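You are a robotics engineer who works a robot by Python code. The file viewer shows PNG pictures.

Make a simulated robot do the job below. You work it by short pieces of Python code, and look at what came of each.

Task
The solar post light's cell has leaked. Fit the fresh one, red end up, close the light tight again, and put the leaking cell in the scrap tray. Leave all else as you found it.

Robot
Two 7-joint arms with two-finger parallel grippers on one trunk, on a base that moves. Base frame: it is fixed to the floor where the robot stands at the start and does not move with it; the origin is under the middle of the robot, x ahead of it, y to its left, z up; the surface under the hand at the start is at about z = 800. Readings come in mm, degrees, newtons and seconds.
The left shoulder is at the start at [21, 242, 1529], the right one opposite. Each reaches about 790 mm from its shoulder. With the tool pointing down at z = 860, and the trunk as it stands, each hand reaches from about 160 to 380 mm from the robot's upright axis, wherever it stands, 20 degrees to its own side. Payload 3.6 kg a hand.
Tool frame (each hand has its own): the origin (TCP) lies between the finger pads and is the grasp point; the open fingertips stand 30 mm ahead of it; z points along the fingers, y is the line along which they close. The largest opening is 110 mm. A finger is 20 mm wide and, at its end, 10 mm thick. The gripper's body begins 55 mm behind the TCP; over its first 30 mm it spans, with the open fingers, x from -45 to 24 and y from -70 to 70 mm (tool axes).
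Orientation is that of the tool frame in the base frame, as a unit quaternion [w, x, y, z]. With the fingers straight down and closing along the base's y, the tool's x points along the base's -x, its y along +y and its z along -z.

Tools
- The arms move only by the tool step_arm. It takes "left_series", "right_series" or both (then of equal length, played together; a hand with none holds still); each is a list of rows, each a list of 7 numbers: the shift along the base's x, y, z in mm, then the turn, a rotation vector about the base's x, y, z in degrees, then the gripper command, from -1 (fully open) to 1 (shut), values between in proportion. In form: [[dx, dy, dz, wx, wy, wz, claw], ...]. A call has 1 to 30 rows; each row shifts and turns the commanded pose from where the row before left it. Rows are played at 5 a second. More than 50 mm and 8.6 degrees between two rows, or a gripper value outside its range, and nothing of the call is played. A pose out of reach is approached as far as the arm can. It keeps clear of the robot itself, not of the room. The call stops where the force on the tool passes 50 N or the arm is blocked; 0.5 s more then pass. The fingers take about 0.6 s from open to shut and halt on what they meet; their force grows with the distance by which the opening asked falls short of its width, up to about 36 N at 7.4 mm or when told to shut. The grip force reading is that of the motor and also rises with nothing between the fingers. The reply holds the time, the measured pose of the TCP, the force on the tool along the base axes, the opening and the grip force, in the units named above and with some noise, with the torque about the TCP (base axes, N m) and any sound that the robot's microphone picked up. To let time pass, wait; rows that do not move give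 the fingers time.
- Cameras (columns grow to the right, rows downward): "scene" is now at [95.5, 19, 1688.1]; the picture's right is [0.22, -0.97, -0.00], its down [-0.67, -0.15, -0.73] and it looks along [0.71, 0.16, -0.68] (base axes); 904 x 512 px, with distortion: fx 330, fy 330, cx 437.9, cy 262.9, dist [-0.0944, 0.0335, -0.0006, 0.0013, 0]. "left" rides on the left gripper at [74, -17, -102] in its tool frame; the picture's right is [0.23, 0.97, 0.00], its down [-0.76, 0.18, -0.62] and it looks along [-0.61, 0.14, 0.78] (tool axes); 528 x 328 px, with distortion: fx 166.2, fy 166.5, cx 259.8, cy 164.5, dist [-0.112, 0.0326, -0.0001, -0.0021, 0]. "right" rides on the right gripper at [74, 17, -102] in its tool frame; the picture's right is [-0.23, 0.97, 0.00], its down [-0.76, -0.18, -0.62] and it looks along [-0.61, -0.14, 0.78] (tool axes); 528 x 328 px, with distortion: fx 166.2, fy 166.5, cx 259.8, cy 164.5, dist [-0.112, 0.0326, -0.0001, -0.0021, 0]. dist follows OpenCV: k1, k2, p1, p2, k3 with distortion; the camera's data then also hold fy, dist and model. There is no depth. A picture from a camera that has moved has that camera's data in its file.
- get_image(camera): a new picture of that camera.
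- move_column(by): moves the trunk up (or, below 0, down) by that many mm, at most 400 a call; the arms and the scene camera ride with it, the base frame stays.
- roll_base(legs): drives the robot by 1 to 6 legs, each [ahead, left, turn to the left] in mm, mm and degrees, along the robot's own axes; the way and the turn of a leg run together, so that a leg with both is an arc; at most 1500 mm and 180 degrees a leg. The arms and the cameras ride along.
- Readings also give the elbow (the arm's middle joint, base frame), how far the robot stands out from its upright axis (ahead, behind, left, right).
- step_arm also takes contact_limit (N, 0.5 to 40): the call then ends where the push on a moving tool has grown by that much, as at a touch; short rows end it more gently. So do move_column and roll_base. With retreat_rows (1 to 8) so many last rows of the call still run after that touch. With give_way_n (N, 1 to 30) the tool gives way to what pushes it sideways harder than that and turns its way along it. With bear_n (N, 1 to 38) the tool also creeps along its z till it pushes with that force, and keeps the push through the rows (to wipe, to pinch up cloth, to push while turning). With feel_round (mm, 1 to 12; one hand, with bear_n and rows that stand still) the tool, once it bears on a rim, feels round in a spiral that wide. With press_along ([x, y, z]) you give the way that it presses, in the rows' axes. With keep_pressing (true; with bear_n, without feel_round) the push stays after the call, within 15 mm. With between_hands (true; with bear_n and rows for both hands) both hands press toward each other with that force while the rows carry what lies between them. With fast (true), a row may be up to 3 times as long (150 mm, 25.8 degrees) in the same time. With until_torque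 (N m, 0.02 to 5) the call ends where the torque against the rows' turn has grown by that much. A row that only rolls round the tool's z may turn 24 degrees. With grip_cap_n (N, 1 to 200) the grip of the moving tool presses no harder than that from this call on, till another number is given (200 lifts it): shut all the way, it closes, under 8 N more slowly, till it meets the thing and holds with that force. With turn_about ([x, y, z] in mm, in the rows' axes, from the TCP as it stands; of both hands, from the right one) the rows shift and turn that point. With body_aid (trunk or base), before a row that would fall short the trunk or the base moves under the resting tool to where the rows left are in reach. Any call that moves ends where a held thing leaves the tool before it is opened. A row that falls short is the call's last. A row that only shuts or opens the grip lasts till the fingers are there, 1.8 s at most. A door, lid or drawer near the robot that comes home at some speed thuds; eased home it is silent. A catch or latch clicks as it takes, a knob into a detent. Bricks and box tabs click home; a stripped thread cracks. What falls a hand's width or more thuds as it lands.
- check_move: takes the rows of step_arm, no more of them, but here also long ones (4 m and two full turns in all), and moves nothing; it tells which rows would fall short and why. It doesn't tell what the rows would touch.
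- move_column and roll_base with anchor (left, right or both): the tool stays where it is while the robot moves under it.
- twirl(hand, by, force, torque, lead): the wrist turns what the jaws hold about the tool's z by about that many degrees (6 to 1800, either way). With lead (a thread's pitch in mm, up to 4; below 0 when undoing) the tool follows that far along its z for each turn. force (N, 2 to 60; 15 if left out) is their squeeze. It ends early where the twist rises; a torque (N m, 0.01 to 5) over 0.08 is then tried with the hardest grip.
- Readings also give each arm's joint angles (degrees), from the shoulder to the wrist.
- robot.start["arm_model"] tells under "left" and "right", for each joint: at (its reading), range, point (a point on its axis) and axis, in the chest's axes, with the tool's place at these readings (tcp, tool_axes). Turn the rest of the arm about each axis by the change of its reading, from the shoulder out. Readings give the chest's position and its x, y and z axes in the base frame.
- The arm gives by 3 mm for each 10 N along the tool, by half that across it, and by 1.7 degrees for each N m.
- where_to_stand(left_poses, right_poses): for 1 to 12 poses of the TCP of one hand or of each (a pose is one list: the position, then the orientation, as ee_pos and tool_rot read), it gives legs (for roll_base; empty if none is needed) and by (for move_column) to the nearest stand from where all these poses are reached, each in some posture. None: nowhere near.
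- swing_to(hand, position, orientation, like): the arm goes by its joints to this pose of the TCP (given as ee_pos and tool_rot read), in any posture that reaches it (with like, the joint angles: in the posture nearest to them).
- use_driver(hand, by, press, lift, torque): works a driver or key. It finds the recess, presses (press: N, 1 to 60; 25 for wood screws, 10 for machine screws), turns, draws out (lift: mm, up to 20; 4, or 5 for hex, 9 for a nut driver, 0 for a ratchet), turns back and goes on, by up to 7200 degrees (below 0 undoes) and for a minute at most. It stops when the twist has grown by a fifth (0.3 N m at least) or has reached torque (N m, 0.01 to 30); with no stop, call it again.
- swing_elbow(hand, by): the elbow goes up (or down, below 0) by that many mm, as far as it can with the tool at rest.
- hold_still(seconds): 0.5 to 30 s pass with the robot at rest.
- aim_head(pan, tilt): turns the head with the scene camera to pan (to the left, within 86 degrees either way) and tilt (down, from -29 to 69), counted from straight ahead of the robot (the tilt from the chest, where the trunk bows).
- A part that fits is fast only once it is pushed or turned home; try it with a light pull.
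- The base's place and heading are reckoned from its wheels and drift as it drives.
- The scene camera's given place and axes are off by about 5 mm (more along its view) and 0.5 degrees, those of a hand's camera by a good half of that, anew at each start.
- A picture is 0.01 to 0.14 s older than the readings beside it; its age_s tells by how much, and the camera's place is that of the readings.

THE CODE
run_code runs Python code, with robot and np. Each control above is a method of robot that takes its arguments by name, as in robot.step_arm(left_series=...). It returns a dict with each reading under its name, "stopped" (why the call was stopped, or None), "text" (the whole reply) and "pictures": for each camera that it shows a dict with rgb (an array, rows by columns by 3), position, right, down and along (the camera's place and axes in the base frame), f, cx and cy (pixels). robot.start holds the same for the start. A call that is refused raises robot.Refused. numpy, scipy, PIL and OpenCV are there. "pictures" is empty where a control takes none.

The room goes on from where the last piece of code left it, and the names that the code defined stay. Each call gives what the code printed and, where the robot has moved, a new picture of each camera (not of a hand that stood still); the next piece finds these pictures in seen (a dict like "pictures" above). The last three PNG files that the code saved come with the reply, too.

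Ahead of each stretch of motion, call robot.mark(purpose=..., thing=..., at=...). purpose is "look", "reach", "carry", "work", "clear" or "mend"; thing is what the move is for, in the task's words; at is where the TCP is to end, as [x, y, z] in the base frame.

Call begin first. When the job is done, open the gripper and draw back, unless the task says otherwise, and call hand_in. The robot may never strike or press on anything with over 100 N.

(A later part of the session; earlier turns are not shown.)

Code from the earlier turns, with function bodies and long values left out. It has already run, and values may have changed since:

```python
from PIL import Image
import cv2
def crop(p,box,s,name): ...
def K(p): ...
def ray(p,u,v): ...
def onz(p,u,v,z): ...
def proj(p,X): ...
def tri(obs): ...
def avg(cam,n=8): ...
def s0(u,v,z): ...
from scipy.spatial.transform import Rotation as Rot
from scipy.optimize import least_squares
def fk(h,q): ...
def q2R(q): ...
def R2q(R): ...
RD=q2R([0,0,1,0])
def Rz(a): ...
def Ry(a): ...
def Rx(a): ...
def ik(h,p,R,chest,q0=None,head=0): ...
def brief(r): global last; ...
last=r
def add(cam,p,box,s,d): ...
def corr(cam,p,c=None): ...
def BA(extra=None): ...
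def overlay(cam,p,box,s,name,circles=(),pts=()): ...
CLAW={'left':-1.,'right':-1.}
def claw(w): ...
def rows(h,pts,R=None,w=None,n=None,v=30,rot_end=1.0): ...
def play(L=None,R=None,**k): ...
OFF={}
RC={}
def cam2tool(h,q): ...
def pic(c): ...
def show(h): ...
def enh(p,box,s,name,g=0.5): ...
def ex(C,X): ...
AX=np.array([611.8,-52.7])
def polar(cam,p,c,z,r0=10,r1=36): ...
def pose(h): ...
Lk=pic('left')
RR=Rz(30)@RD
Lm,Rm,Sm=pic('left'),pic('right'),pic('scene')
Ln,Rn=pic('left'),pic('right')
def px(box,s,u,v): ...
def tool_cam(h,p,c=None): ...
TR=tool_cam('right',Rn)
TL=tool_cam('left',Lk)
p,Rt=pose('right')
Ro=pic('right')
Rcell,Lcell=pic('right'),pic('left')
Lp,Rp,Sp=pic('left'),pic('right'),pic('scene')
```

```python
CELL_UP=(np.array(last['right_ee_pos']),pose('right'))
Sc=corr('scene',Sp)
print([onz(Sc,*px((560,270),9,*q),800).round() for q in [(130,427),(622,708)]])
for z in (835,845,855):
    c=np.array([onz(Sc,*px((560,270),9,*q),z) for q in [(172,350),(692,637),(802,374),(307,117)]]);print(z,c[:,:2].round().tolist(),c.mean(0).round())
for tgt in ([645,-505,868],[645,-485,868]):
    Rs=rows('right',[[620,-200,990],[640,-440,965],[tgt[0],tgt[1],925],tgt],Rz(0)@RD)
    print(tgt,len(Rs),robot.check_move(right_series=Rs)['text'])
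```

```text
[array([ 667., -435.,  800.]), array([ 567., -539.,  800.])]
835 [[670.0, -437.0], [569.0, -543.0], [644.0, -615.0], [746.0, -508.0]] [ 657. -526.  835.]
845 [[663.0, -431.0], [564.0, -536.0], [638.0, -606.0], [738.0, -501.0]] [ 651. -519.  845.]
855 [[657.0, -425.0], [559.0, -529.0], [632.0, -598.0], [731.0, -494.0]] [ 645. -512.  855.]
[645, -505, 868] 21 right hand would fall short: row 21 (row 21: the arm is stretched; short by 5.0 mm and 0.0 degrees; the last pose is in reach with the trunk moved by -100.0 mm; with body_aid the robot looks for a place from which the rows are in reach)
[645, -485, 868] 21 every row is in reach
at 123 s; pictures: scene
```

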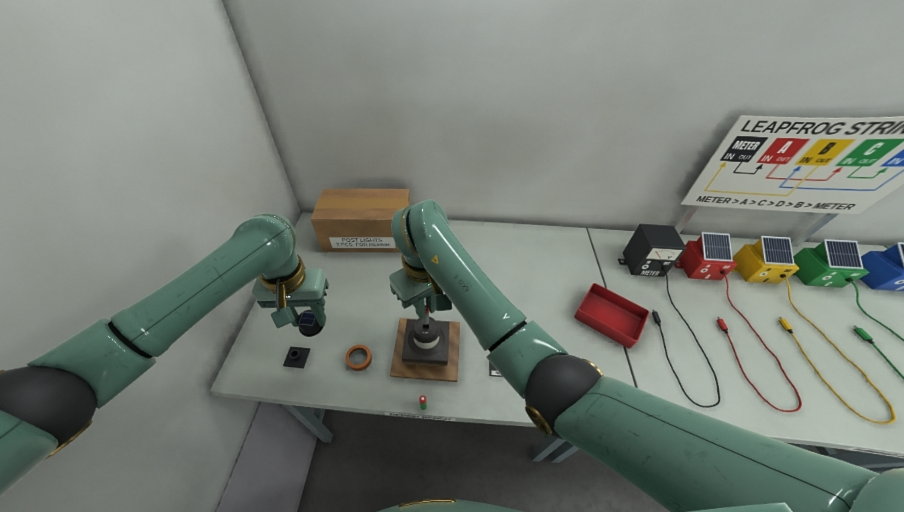

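```python
lean=Rot.from_rotvec(np.radians(5)*np.array([-0.45,-0.89,0])).as_matrix();print(lean@RR[:,2])
Rs=rows('right',[[618,-200,992],[630,-440,968],[635,-512,925],[635,-512,882]],lean@RR,v=36)
t=robot.check_move(right_series=Rs+[[0,0,-20,0,0,0,1]])['text'];print(t,max(np.linalg.norm(x[:3]) for x in Rs))
if t.startswith('every'):
    r=play(R=Rs);show('right')
    if not r['stopped']: r=play(R=[[0,0,-3,0,0,0,1]]*7,contact_limit=2);show('right')
```

```text
[ 0.07756914 -0.03922035 -0.99621523]
every row is in reach 40.94967475816842
t 127.4 stopped: None
  left [604.2, 173.1, 991.5] [0.0, 0.017, 1.0, -0.003] F [-0.6, 0.3, 0.4] T [-0.02, 0.04, 0.0] w 40.5 g 36.2 q [46.4, 32.8, -55.4, 88.5, 90.9, -114.3, 78.6]
  right [629.9, -513.8, 880.5] [0.033, -0.26, 0.965, -0.028] F [0.0, -0.2, 0.1] T [0.0, 0.01, -0.02] w 12.8 g 23.1 q [39.2, 12.5, 32.7, 43.5, 143.0, 91.2, 91.0]
  >> right joints allow a turn about the tool's z of: [90.0, -270.0]
right settled [ 630.9 -513.2  881.2] yaw,pitch,roll [29.98 -4.46 -2.08]
t 129.1 stopped: stopped in row 6 (right hand): the force on the tool changed by as much as was asked; the commanded pose now lies on the row's line, as far along as the tool got
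  left [603.9, 173.1, 991.3] [0.0, 0.016, 1.0, -0.004] F [0.7, 0.5, 0.4] T [-0.01, -0.03, 0.0] w 40.5 g 36.3 q [46.4, 32.8, -55.4, 88.5, 90.9, -114.3, 78.6]
  right [634.9, -511.8, 869.2] [0.033, -0.259, 0.965, -0.028] F [0.1, 0.3, 0.1] T [0.03, -0.04, -0.01] w 12.8 g 23.4 q [41.7, 13.3, 33.9, 36.8, 143.3, 85.6, 93.4]
  >> right joints allow a turn about the tool's z of: [80.0, -270.0]
  >> stopped in row 6 (right hand): the force on the tool changed by as much as was asked; the commanded pose now lies on the row's line, as far along as the tool got
right settled [ 634.6 -512.1  870.1] yaw,pitch,roll [30.   -4.59 -2.11]
at 129 s; pictures: scene, right
```

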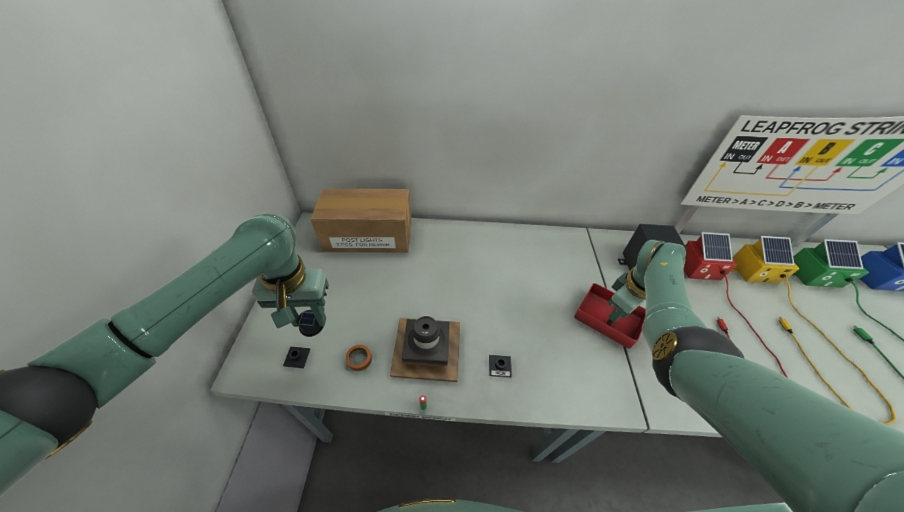

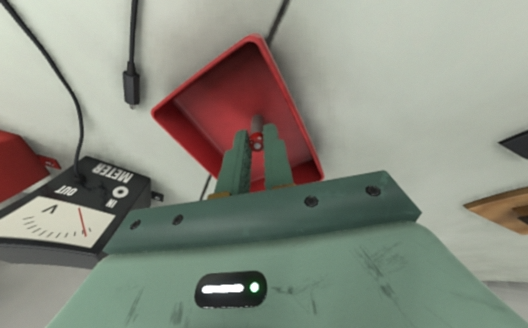

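```python
CLAW['right']=claw(36)
Rs=[[0,0,0,0,0,0,claw(36)]]+rows('right',[[630,-509,915],[600,-440,945],[530,-250,950],[486,-75,930],[482,-37.5,897]],RR,v=36)
t=robot.check_move(right_series=Rs+[[0,0,-35,0,0,0,1]])['text'];print(t,max(np.linalg.norm(x[:3]) for x in Rs))
if t.startswith('every'):
    robot.mark(purpose="clear",thing="leaking cell",at=[635,-512,869])
    r=play(R=Rs[:1])
    robot.mark(purpose="reach",thing="fresh cell",at=[482,-37.5,865])
    r=play(R=Rs[1:]);show('right')
    Rq,Sq=pic('right'),pic('scene')
    enh(Rq,(220,80,295,165),10,'a.png',.9);crop(Sq,(560,270,670,360),7,'c.png')
```

```text
right hand would fall short: row 17 (row 17: the arm would meet the robot's body; short by 10.0 mm and 0.0 degrees; another posture of the arm reaches the last pose; with body_aid the robot looks for a place from which the rows are in reach) 41.70783307364043
at 129 s; pictures: scene
```

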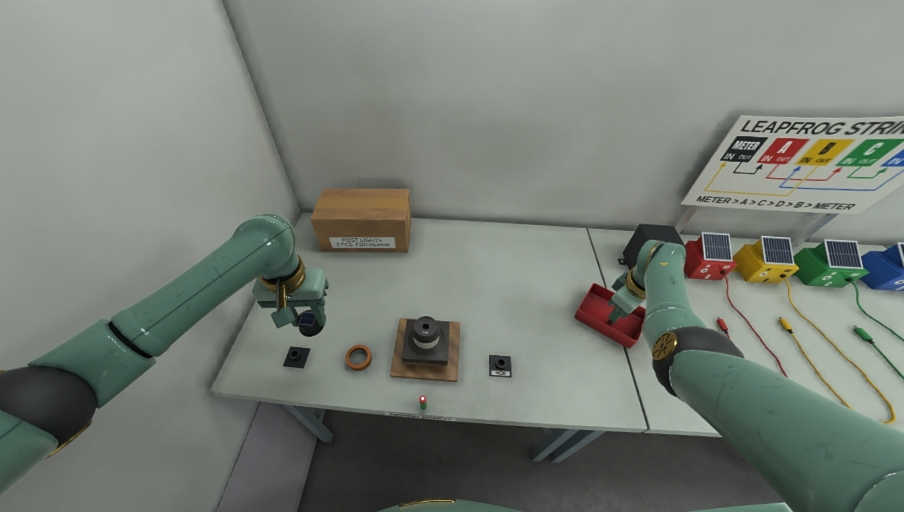

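```python
opts={}
for name,(wp,yaw,v) in dict(a=([[630,-509,915],[600,-440,945],[530,-250,950],[486,-75,930],[482,-37.5,897]],30,28),
  b=([[630,-509,915],[605,-440,935],[555,-250,930],[500,-75,915],[482,-37.5,897]],30,34),
  c=([[630,-509,915],[605,-440,935],[555,-250,930],[500,-75,915],[482,-37.5,897]],50,34),
  d=([[630,-509,915],[605,-440,935],[555,-250,930],[500,-75,915],[482,-37.5,897]],70,34)).items():
    Rs=[[0,0,0,0,0,0,claw(36)]]+rows('right',wp,Rz(yaw)@RD,v=v);opts[name]=Rs
    print(name,len(Rs),robot.check_move(right_series=Rs+[[0,0,-35,0,0,0,1]])['text'])
```

```text
a 26 right hand would fall short: row 25 (row 25: the arm would meet the robot's body; short by 10.0 mm and 0.0 degrees; another posture of the arm reaches the last pose; with body_aid the robot looks for a place from which the rows are in reach)
b 21 every row is in reach
c 21 every row is in reach
d 21 every row is in reach
at 129 s; pictures: scene
```

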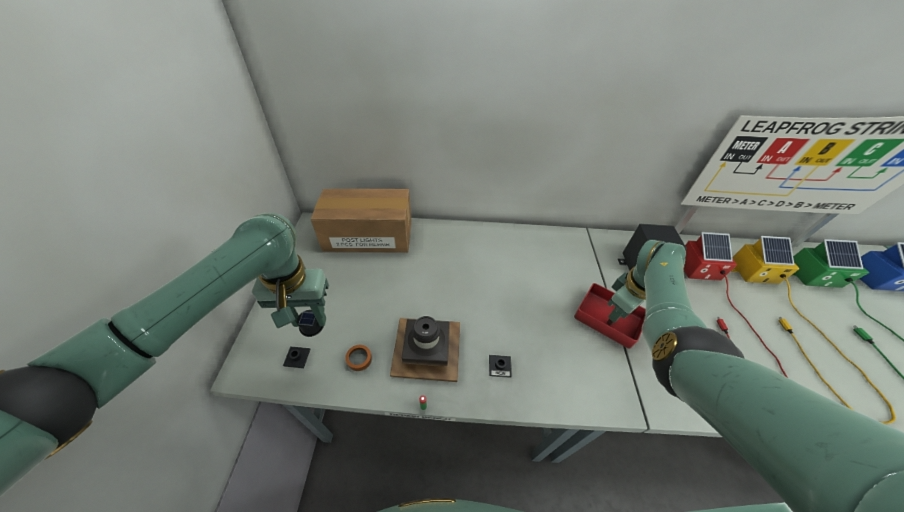

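```python
Rs=opts['b']
robot.mark(purpose="clear",thing="leaking cell",at=[635,-512,869])
r=play(R=Rs[:1])
robot.mark(purpose="reach",thing="fresh cell",at=[482,-37.5,865])
r=play(R=Rs[1:]);show('right')
Rq,Sq=pic('right'),pic('scene')
enh(Rq,(220,80,295,165),10,'a.png',.9);crop(Sq,(560,270,670,360),7,'c.png')
```

```text
t 129.6 stopped: None
  left [604.1, 173.0, 991.3] [0.0, 0.016, 1.0, -0.003] F [0.5, -0.2, -0.5] T [-0.03, 0.04, 0.0] w 40.5 g 35.7 q [46.4, 32.8, -55.4, 88.5, 90.9, -114.3, 78.6]
  right [634.4, -512.2, 868.0] [0.033, -0.259, 0.965, -0.028] F [-0.5, -0.5, -0.2] T [0.0, 0.01, 0.01] w 36.0 g 0.0 q [41.4, 13.2, 33.9, 37.1, 143.3, 85.8, 93.3]
  >> right joints allow a turn about the tool's z of: [80.0, -270.0]
t 134.2 stopped: None
  left [604.0, 173.2, 991.3] [0.0, 0.017, 1.0, -0.003] F [-0.2, -0.6, 0.0] T [0.0, 0.02, -0.02] w 40.5 g 35.8 q [46.4, 32.8, -55.4, 88.5, 90.9, -114.3, 78.6]
  right [481.3, -36.3, 896.8] [-0.002, -0.257, 0.966, -0.003] F [-0.3, 0.8, 0.9] T [-0.01, 0.06, -0.01] w 36.0 g 0.1 q [15.8, -5.9, -41.6, 84.8, 141.9, 123.3, 149.9]
  >> right joints allow a turn about the tool's z of: [0.0, -340.0]
right settled [481.5 -36.1 898.1] yaw,pitch,roll [29.6   0.18 -0.29]
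at 134 s; pictures: scene, right, a.png, c.png
```

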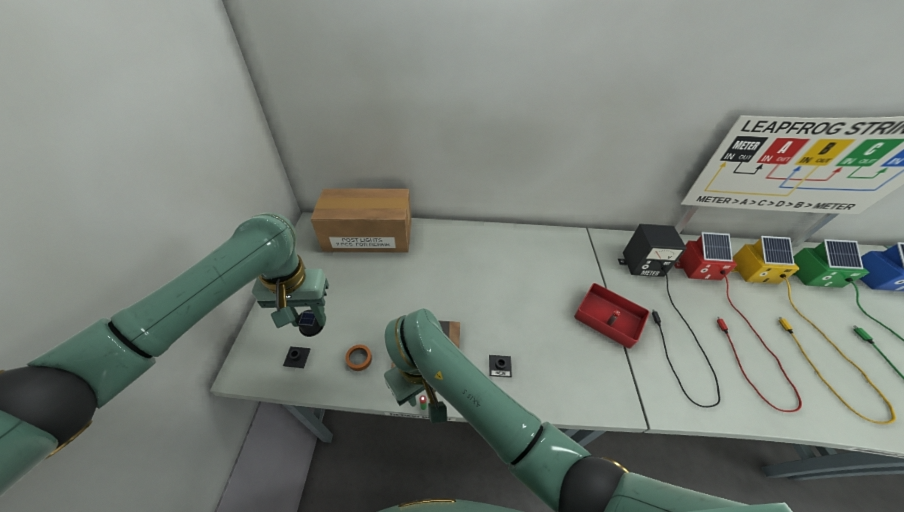

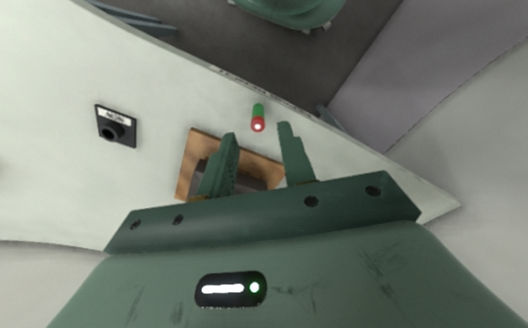

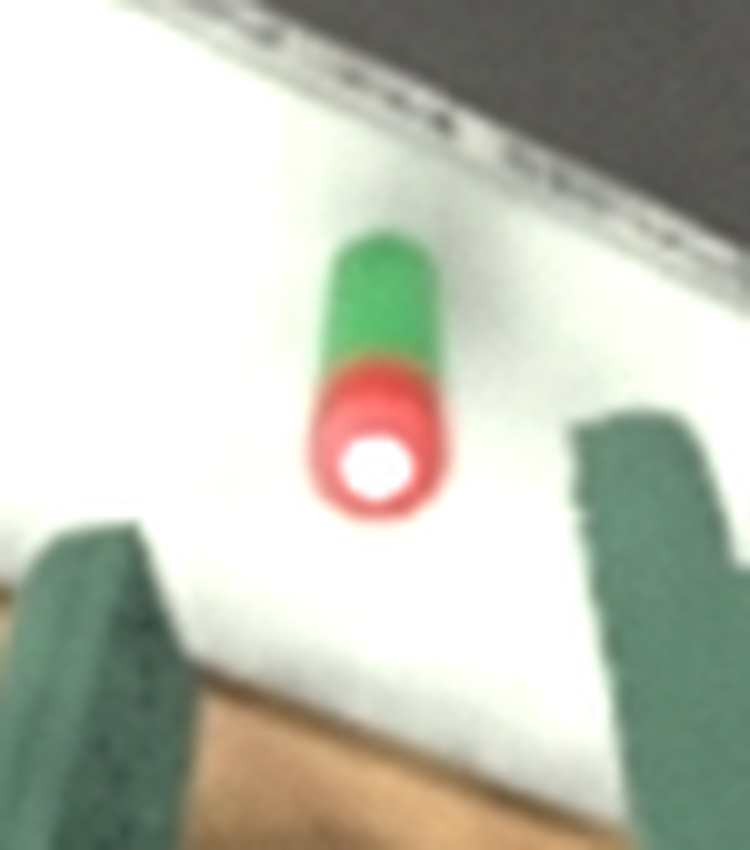

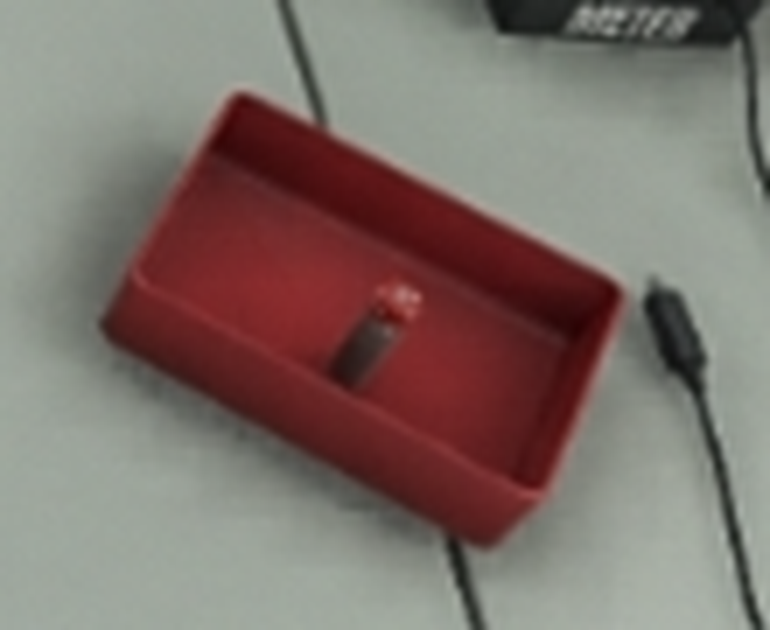

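```python
p,Rt=pose('right')
old=onz(TR,*px((220,70),9,335,686),14.5);new=onz(TR,*px((220,80),10,377,467),p[2]-851)
print(old,new)
cellw=p+Rt@new;tg=cellw-RR@old;print(cellw,tg)
r=play(R=rows('right',tg,RR,w=30,n=4));show('right')
Rr=pic('right')
Image.fromarray(np.hstack([enh(p,(220,80,295,165),9,None) for p in (Ro,Rr)])).save('b.png')
```

```text
[-0.1067585  -2.19594026 14.5       ] [ 1.7196875  -1.70995752 47.07972767]
[480.6580813  -38.65583866 851.01489472] [479.46765559 -36.80747786 865.51489472]
t 135.5 stopped: None
  left [603.9, 173.1, 991.3] [0.0, 0.017, 1.0, -0.003] F [0.2, -0.4, 0.5] T [-0.01, -0.01, -0.02] w 40.5 g 35.5 q [46.4, 32.8, -55.4, 88.5, 90.9, -114.3, 78.6]
  right [479.3, -36.5, 866.7] [0.0, -0.261, 0.965, 0.002] F [0.4, -0.3, 0.6] T [-0.02, -0.02, 0.01] w 31.0 g 0.0 q [15.0, -5.7, -41.5, 79.6, 147.1, 113.9, 154.1]
  >> right joints allow a turn about the tool's z of: [0.0, -340.0]
right settled [479.5 -36.9 867.3] yaw,pitch,roll [30.33  0.09  0.22]
at 135 s; pictures: scene, right, b.png
```

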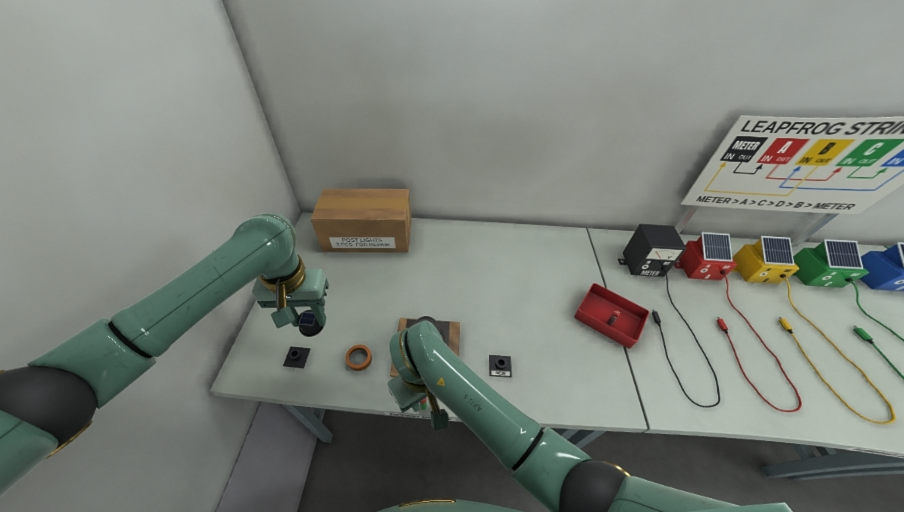

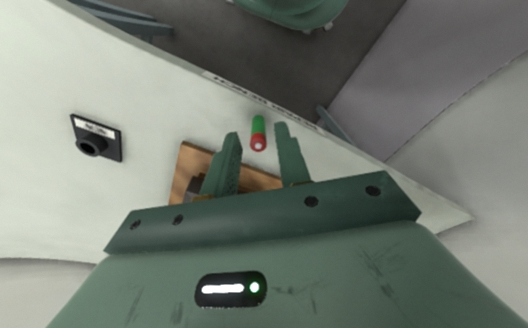

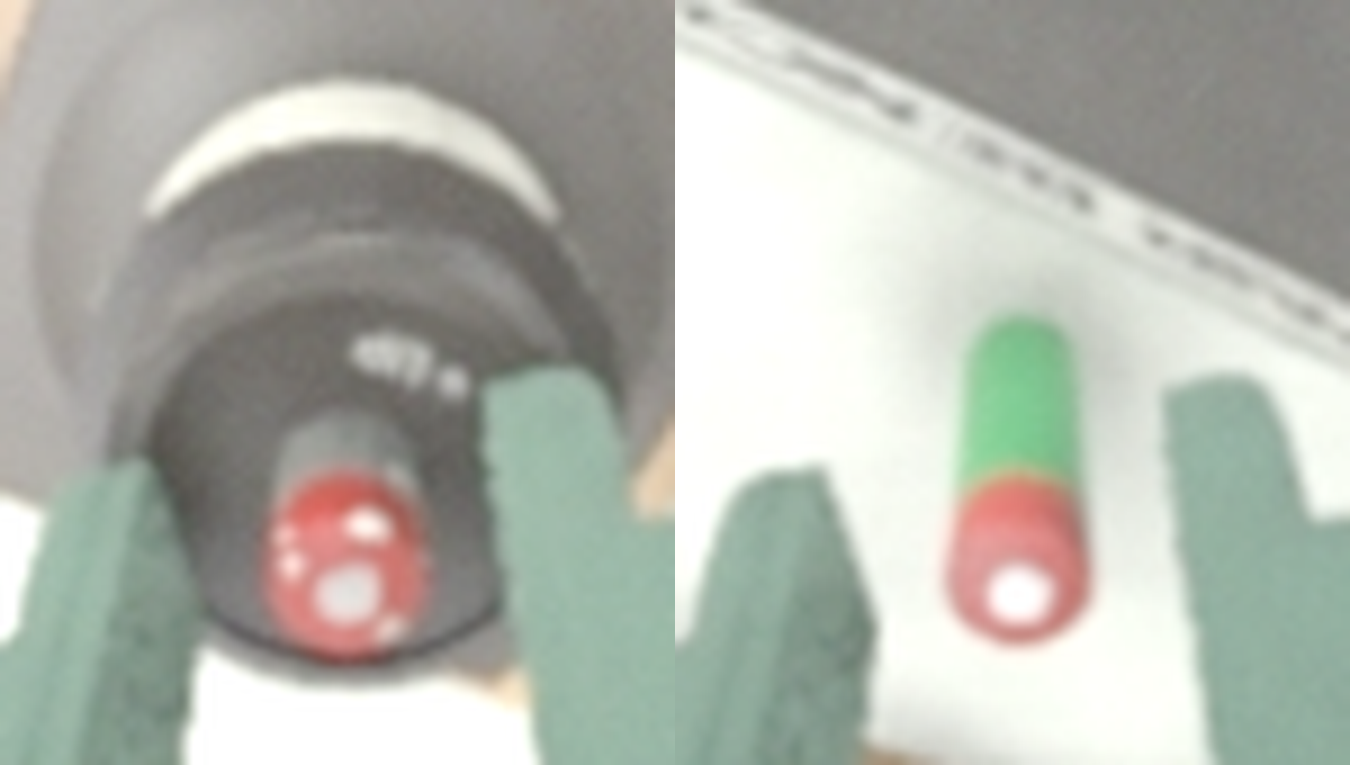

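```python
r=play(R=[[0,0,0,0,0,0,1]],grip_cap_n=25)
Rs=rows('right',[[488,-38,905],[540,-45,977],[595,-51,995],[613.8,-53,986]],RR,n=10)
t=robot.check_move(right_series=Rs+[[0,0,-48,0,0,0,1]])['text'];print(t)
if t.startswith('every') and 11<r['right_width']<16:
    robot.mark(purpose="carry",thing="fresh cell",at=[613.7,-53,941])
    r=play(R=Rs);show('right')
    Rs_,Ls_=pic('right'),pic('left')
    Image.fromarray(np.hstack([enh(p,(220,70,295,165),9,None) for p in (Rp,Rs_)])).save('b.png')
    Image.fromarray(np.vstack([enh(p,(0,45,130,120),7,None,.7) for p in (Lp,Ls_)])).save('a.png')
```

```text
t 136.9 stopped: None
  left [603.9, 173.2, 991.3] [0.0, 0.017, 1.0, -0.003] F [0.0, 0.8, -0.1] T [0.0, -0.03, -0.01] w 40.5 g 36.4 q [46.4, 32.8, -55.4, 88.5, 90.9, -114.3, 78.6]
  right [479.0, -36.6, 866.8] [0.001, -0.261, 0.965, -0.001] F [-0.4, -0.9, 0.2] T [-0.01, -0.01, 0.01] w 13.0 g 21.8 q [14.8, -5.7, -41.5, 79.8, 146.8, 113.7, 154.1]
  >> right joints allow a turn about the tool's z of: [0.0, -340.0]
every row is in reach
t 139.5 stopped: None
  left [604.0, 173.3, 991.3] [0.0, 0.017, 1.0, -0.003] F [-0.3, -0.2, -0.4] T [-0.01, -0.03, 0.0] w 40.5 g 36.0 q [46.4, 32.8, -55.4, 88.5, 90.9, -114.3, 78.6]
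  right [615.0, -53.2, 983.9] [0.001, -0.261, 0.965, 0.0] F [0.2, -0.8, 0.8] T [-0.01, 0.02, -0.02] w 12.9 g 21.6 q [37.7, -10.8, -30.2, 67.9, 142.6, 130.2, 135.6]
  >> right joints allow a turn about the tool's z of: [30.0, -320.0]
right settled [614.9 -53.7 984.5] yaw,pitch,roll [30.22 -0.21  0.16]
at 139 s; pictures: scene, right, b.png, a.png
```

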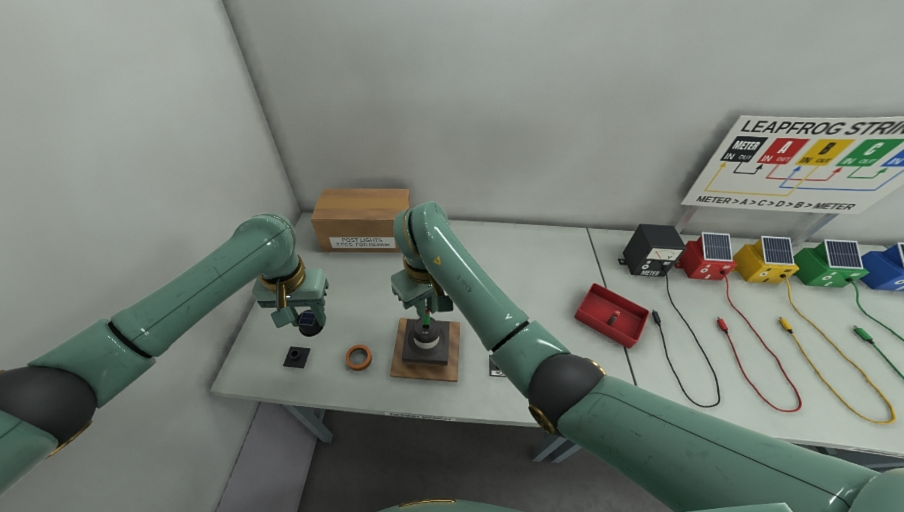

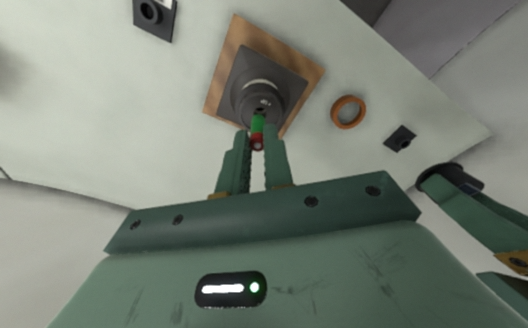

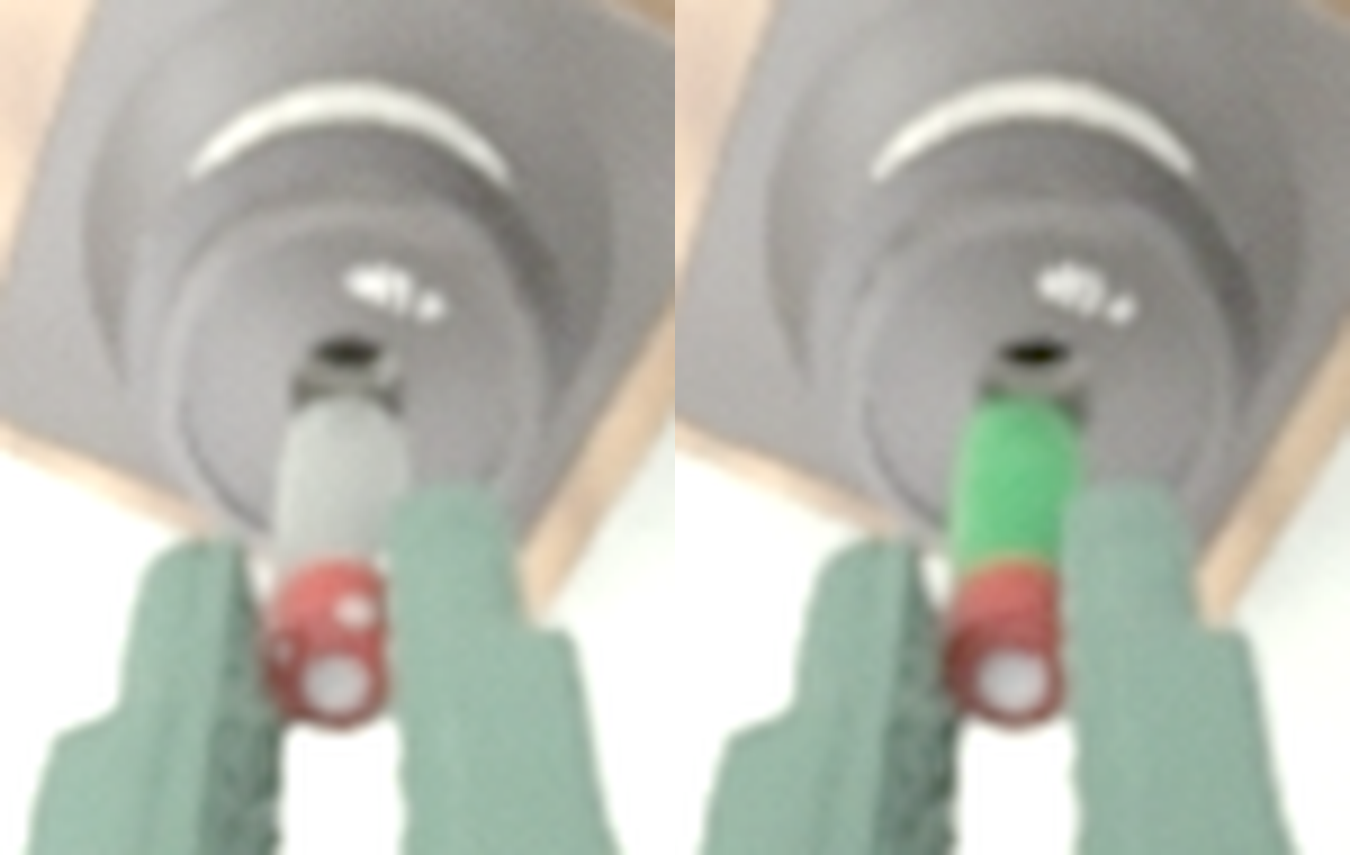

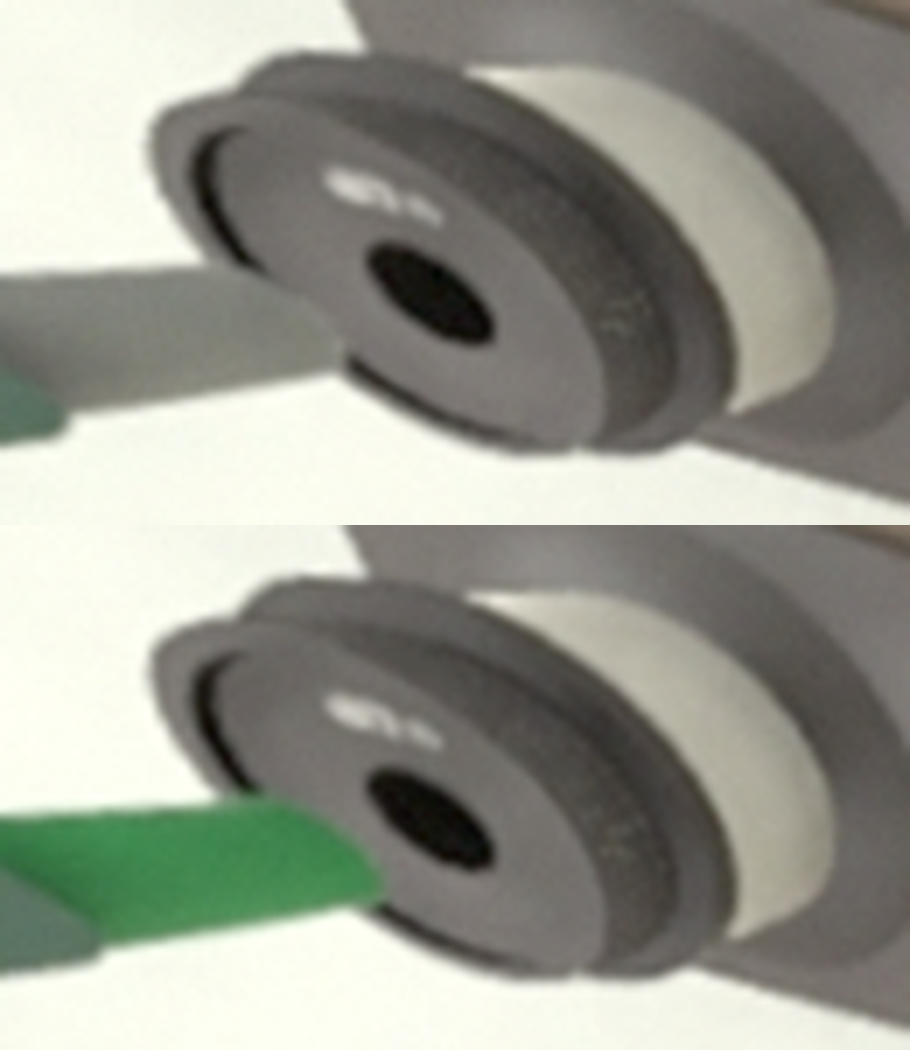

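```python
def fitcirc(obs,z0,r0,fixz=False,fixr=False):
    def f(x):
        z=z0 if fixz else x[2];rr=r0 if fixr else x[3]
        return [np.linalg.norm(onz(q,u,v,z)[:2]-x[:2])-rr for q,u,v in obs]+[(x[2]-z0)*.02,(x[3]-r0)*.02]
    s=least_squares(f,[*AX,z0,r0]);return s.x.round(2),np.std(s.fun).round(2)
def contour(p,box,fn,s=8):
    a=cv2.resize(p['rgb'][box[1]:box[3],box[0]:box[2]].astype(np.float32),None,fx=s,fy=s,interpolation=cv2.INTER_CUBIC)
    m=fn(a).astype(np.uint8);c=max(cv2.findContours(m,cv2.RETR_EXTERNAL,cv2.CHAIN_APPROX_NONE)[0],key=cv2.contourArea)[:,0]
    return (c+.5)/s-.5+box[:2]
ql=corr('left',Ls_);qr=corr('right',Rs_)
print(Ls_['rgb'][87,61],Ls_['rgb'][98,68],Ls_['rgb'][91,35],Ls_['rgb'][110,35],Rs_['rgb'][122,258])
hole=contour(Ls_,(48,76,76,98),lambda a:a.max(2)<30)[::10]
print('well (left)',fitcirc([(ql,*u) for u in hole],904,7.5,fixz=True))
g=contour(Ls_,(16,78,62,112),lambda a:(a[...,1]-a[...,0])>18)[::6]
g=g[g[:,0]>18]
gr=contour(Rs_,(246,108,270,124),lambda a:(a[...,1]-a[...,0])>35)[::6];gr=gr[gr[:,1]<122]
def sil(q,c,zb,rad,pts):
    t=np.linspace(0,2*np.pi,60);P_=np.vstack([np.stack([c[0]+rad*np.cos(t),c[1]+rad*np.sin(t),z+0*t],1) for z in (zb,zb+40)])
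    Xc=(P_-q['position'])@np.stack([q['right'],q['down'],q['along']],1);h=cv2.convexHull((Xc[:,:2]/Xc[:,2:]*166).astype(np.float32))
    un=cv2.undistortPointsIter(pts[:,None].astype(float),K(q),np.array(q['dist']),None,None,(3,100,1e-9))[:,0]*166
    return [cv2.pointPolygonTest(h,(float(a),float(b)),True) for a,b in un]
s=least_squares(lambda x:np.r_[sil(ql,x[:2],x[2],x[3],g),sil(qr,x[:2],x[2],x[3],gr)],[614,-54,918,7],diff_step=1e-4,x_scale=1,loss='soft_l1');print('cell bottom',s.x.round(2),np.std(s.fun))
print('well tri',tri([(ql,*proj(ql,[*fitcirc([(ql,*u) for u in hole],904,7.5,fixz=True)[0][:2],904])[0]),(qr,*px((220,70),9,1034-675,392))]))
print('plus tri',tri([(ql,*px((0,45),7,427,738-525)),(qr,*px((220,70),9,1121-675,307))]))
cb=s.x
overlay('left',Ls_,(10,50,110,115),11,'a.png',[(cb[:3],7),([*cb[:2],904],7)])
overlay('right',{**Rs_,'rgb':(np.clip(Rs_['rgb']/255*1.6,0,1)**.6*255).astype(np.uint8)},(232,85,288,145),16,'b.png',[(cb[:3],7),([*cb[:2],904],7),([*cb[:2],908],24)])
```

```text
[4 4 2] [59 56 54] [22 64 29] [158 159 147] [31 97 46]
well (left) (array([613.68, -54.61, 904.  ,   7.33]), np.float64(0.13))
cell bottom [615.88 -55.65 919.78   6.8 ] 0.262768978153417
well tri (array([613.6, -54.4, 904.2]), [0.0, 0.0])
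plus tri (array([600.2, -47.4, 904.7]), [0.2, 0.2])
at 139 s; pictures: a.png, b.png
```

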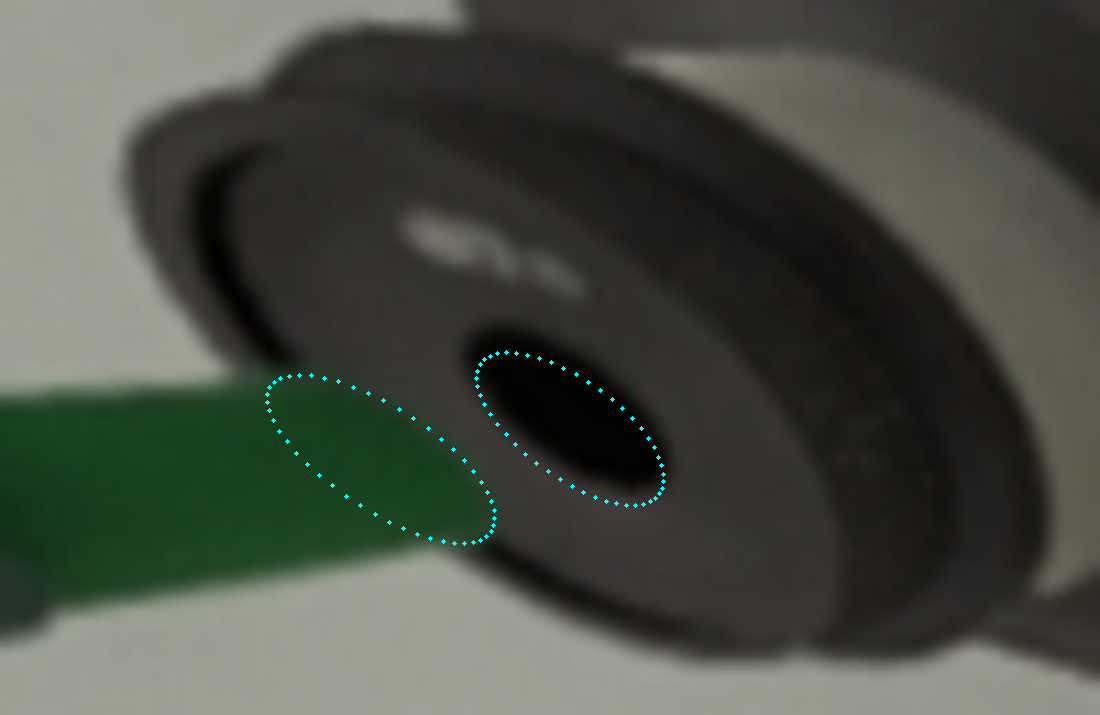

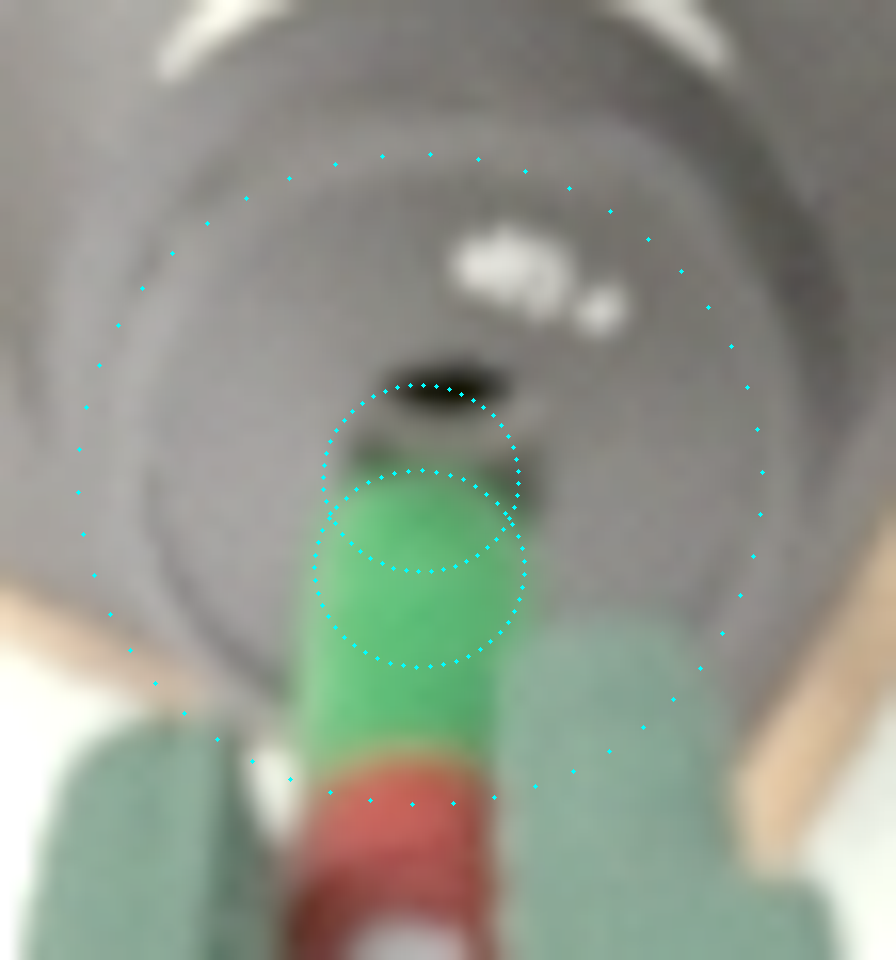

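```python
r=play(R=[[-1.4,.7,-7,0,0,0,1],[-.8,.4,-5,0,0,0,1]]);show('right')
def cellcheck():
    Lx,Rx_=pic('left'),pic('right');ql=corr('left',Lx);qr=corr('right',Rx_)
    g=contour(Lx,(26,74,76,108),lambda a:(a[...,1]-a[...,0])>18)[::6];g=g[g[:,0]>33]
    gr=contour(Rx_,(246,108,270,124),lambda a:(a[...,1]-a[...,0])>35)[::6];gr=gr[gr[:,1]<122]
    s=least_squares(lambda x:np.r_[sil(ql,x[:2],x[2],x[3],g),sil(qr,x[:2],x[2],x[3],gr)],[614,-54,908,7],diff_step=1e-4,loss='soft_l1');print('cell bottom',s.x.round(2),np.std(s.fun))
    cb=s.x
    overlay('left',Lx,(10,50,110,115),11,'a.png',[(cb[:3],7),([*cb[:2],904],7)],[[600.2,-47.4,904.7]])
    overlay('right',{**Rx_,'rgb':(np.clip(Rx_['rgb']/255*1.6,0,1)**.6*255).astype(np.uint8)},(232,85,288,145),16,'b.png',[(cb[:3],7),([*cb[:2],908],24)],[[600.2,-47.4,904.7]])
    return cb
cb=cellcheck()
```

```text
t 140.1 stopped: None
  left [604.1, 173.2, 991.2] [0.0, 0.017, 1.0, -0.003] F [1.3, 0.4, -0.1] T [-0.01, -0.01, -0.01] w 40.5 g 36.0 q [46.4, 32.8, -55.4, 88.5, 90.9, -114.3, 78.6]
  right [611.9, -51.6, 971.2] [0.001, -0.261, 0.965, 0.0] F [-0.7, 0.3, 0.4] T [-0.02, 0.02, 0.03] w 12.9 g 21.4 q [36.6, -11.9, -28.9, 66.2, 142.4, 126.9, 136.5]
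  >> right joints allow a turn about the tool's z of: [20.0, -320.0]
right settled [612.6 -51.9 972.3] yaw,pitch,roll [30.24 -0.08  0.21]
cell bottom [613.6  -53.56 907.12   6.79] 0.7143364750317576
at 140 s; pictures: scene, right, a.png, b.png
```

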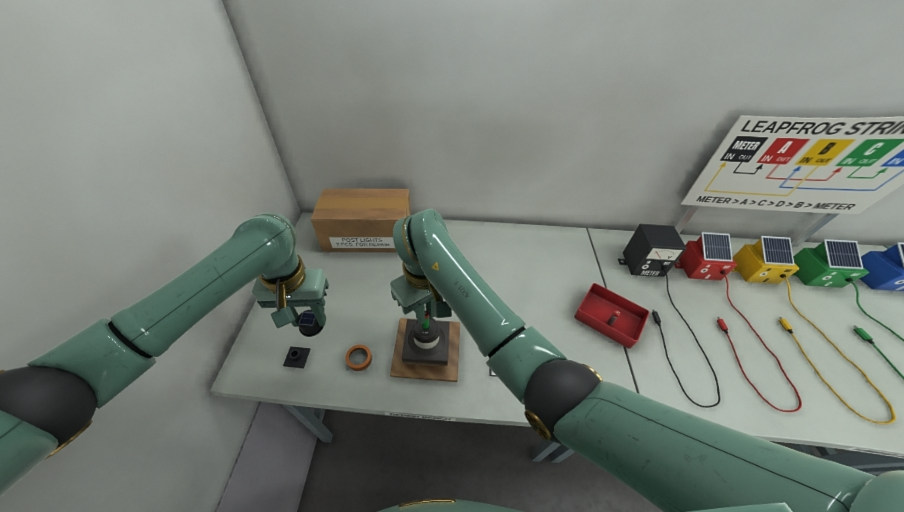

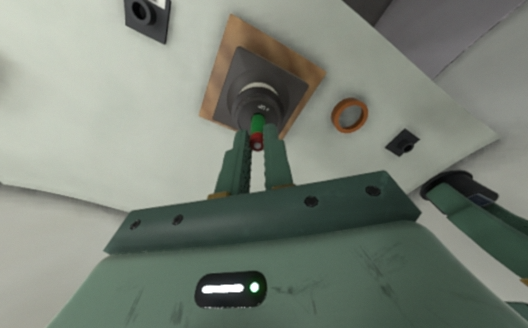

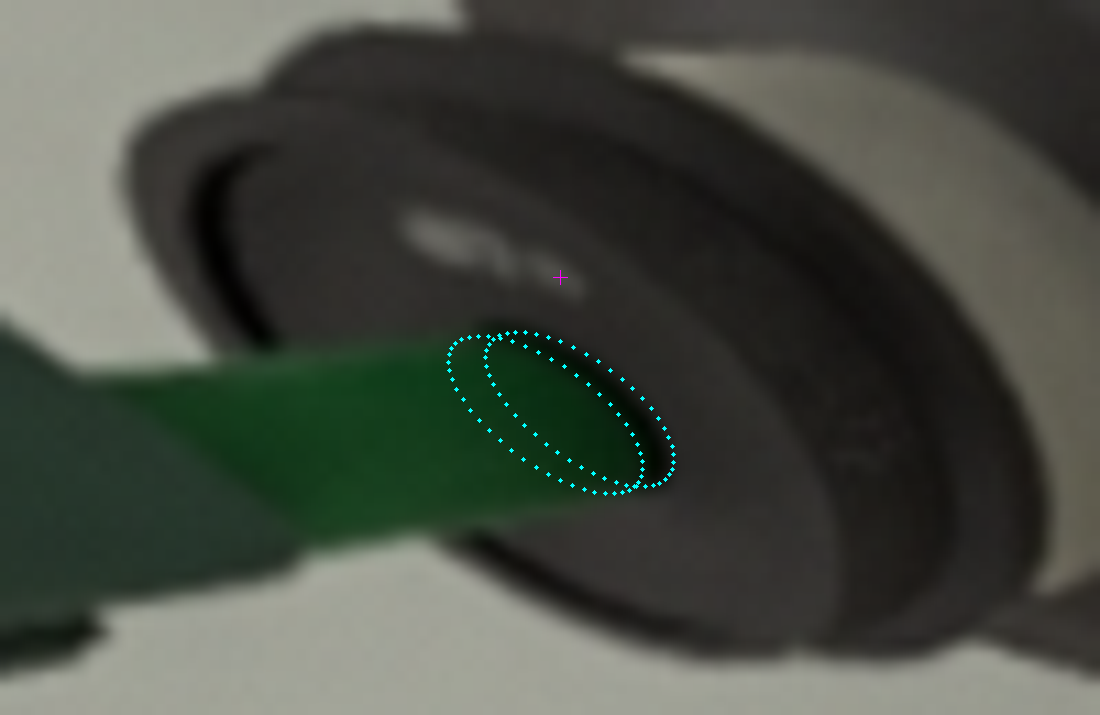

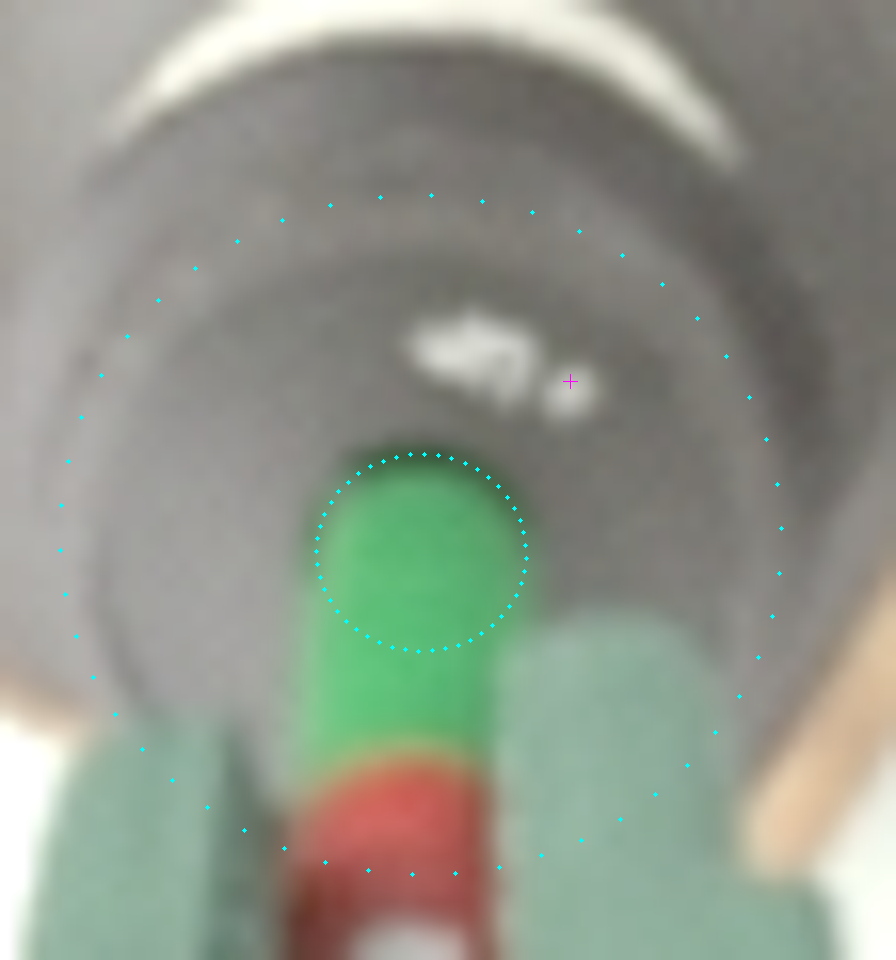

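```python
r=play(R=[[0,-.2,-2,0,0,0,1],[0,0,-2,0,0,0,1],[0,0,-2,0,0,0,1]]+[[0,0,-4,0,0,0,1]]*5+[[0,0,-2,0,0,0,1]]*3,contact_limit=4);show('right')
Rt_,Lt_=pic('right'),pic('left')
Image.fromarray(np.hstack([enh(p,(220,80,295,165),9,None) for p in (Rcell,Rt_)])).save('b.png')
Image.fromarray(np.vstack([enh(p,(0,45,130,120),7,None,.7) for p in (Lcell,Lt_)])).save('a.png')
```

```text
t 143.1 stopped: stopped in row 11 (right hand): the force on the tool changed by as much as was asked; the commanded pose now lies on the row's line, as far along as the tool got
  left [603.9, 173.1, 991.3] [0.0, 0.017, 1.0, -0.003] F [0.2, 0.4, -0.3] T [0.02, 0.0, 0.0] w 40.5 g 36.0 q [46.3, 32.8, -55.4, 88.5, 90.9, -114.3, 78.5]
  right [613.0, -52.5, 943.2] [0.001, -0.261, 0.965, 0.0] F [0.4, 0.1, 1.1] T [-0.02, -0.01, -0.02] w 12.9 g 21.8 q [35.3, -13.3, -26.7, 60.9, 144.4, 118.3, 139.6]
  >> right joints allow a turn about the tool's z of: [10.0, -320.0]
  >> stopped in row 11 (right hand): the force on the tool changed by as much as was asked; the commanded pose now lies on the row's line, as far along as the tool got
right settled [612.7 -52.4 943.1] yaw,pitch,roll [30.27 -0.23  0.09]
at 143 s; pictures: scene, right, b.png, a.png
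```

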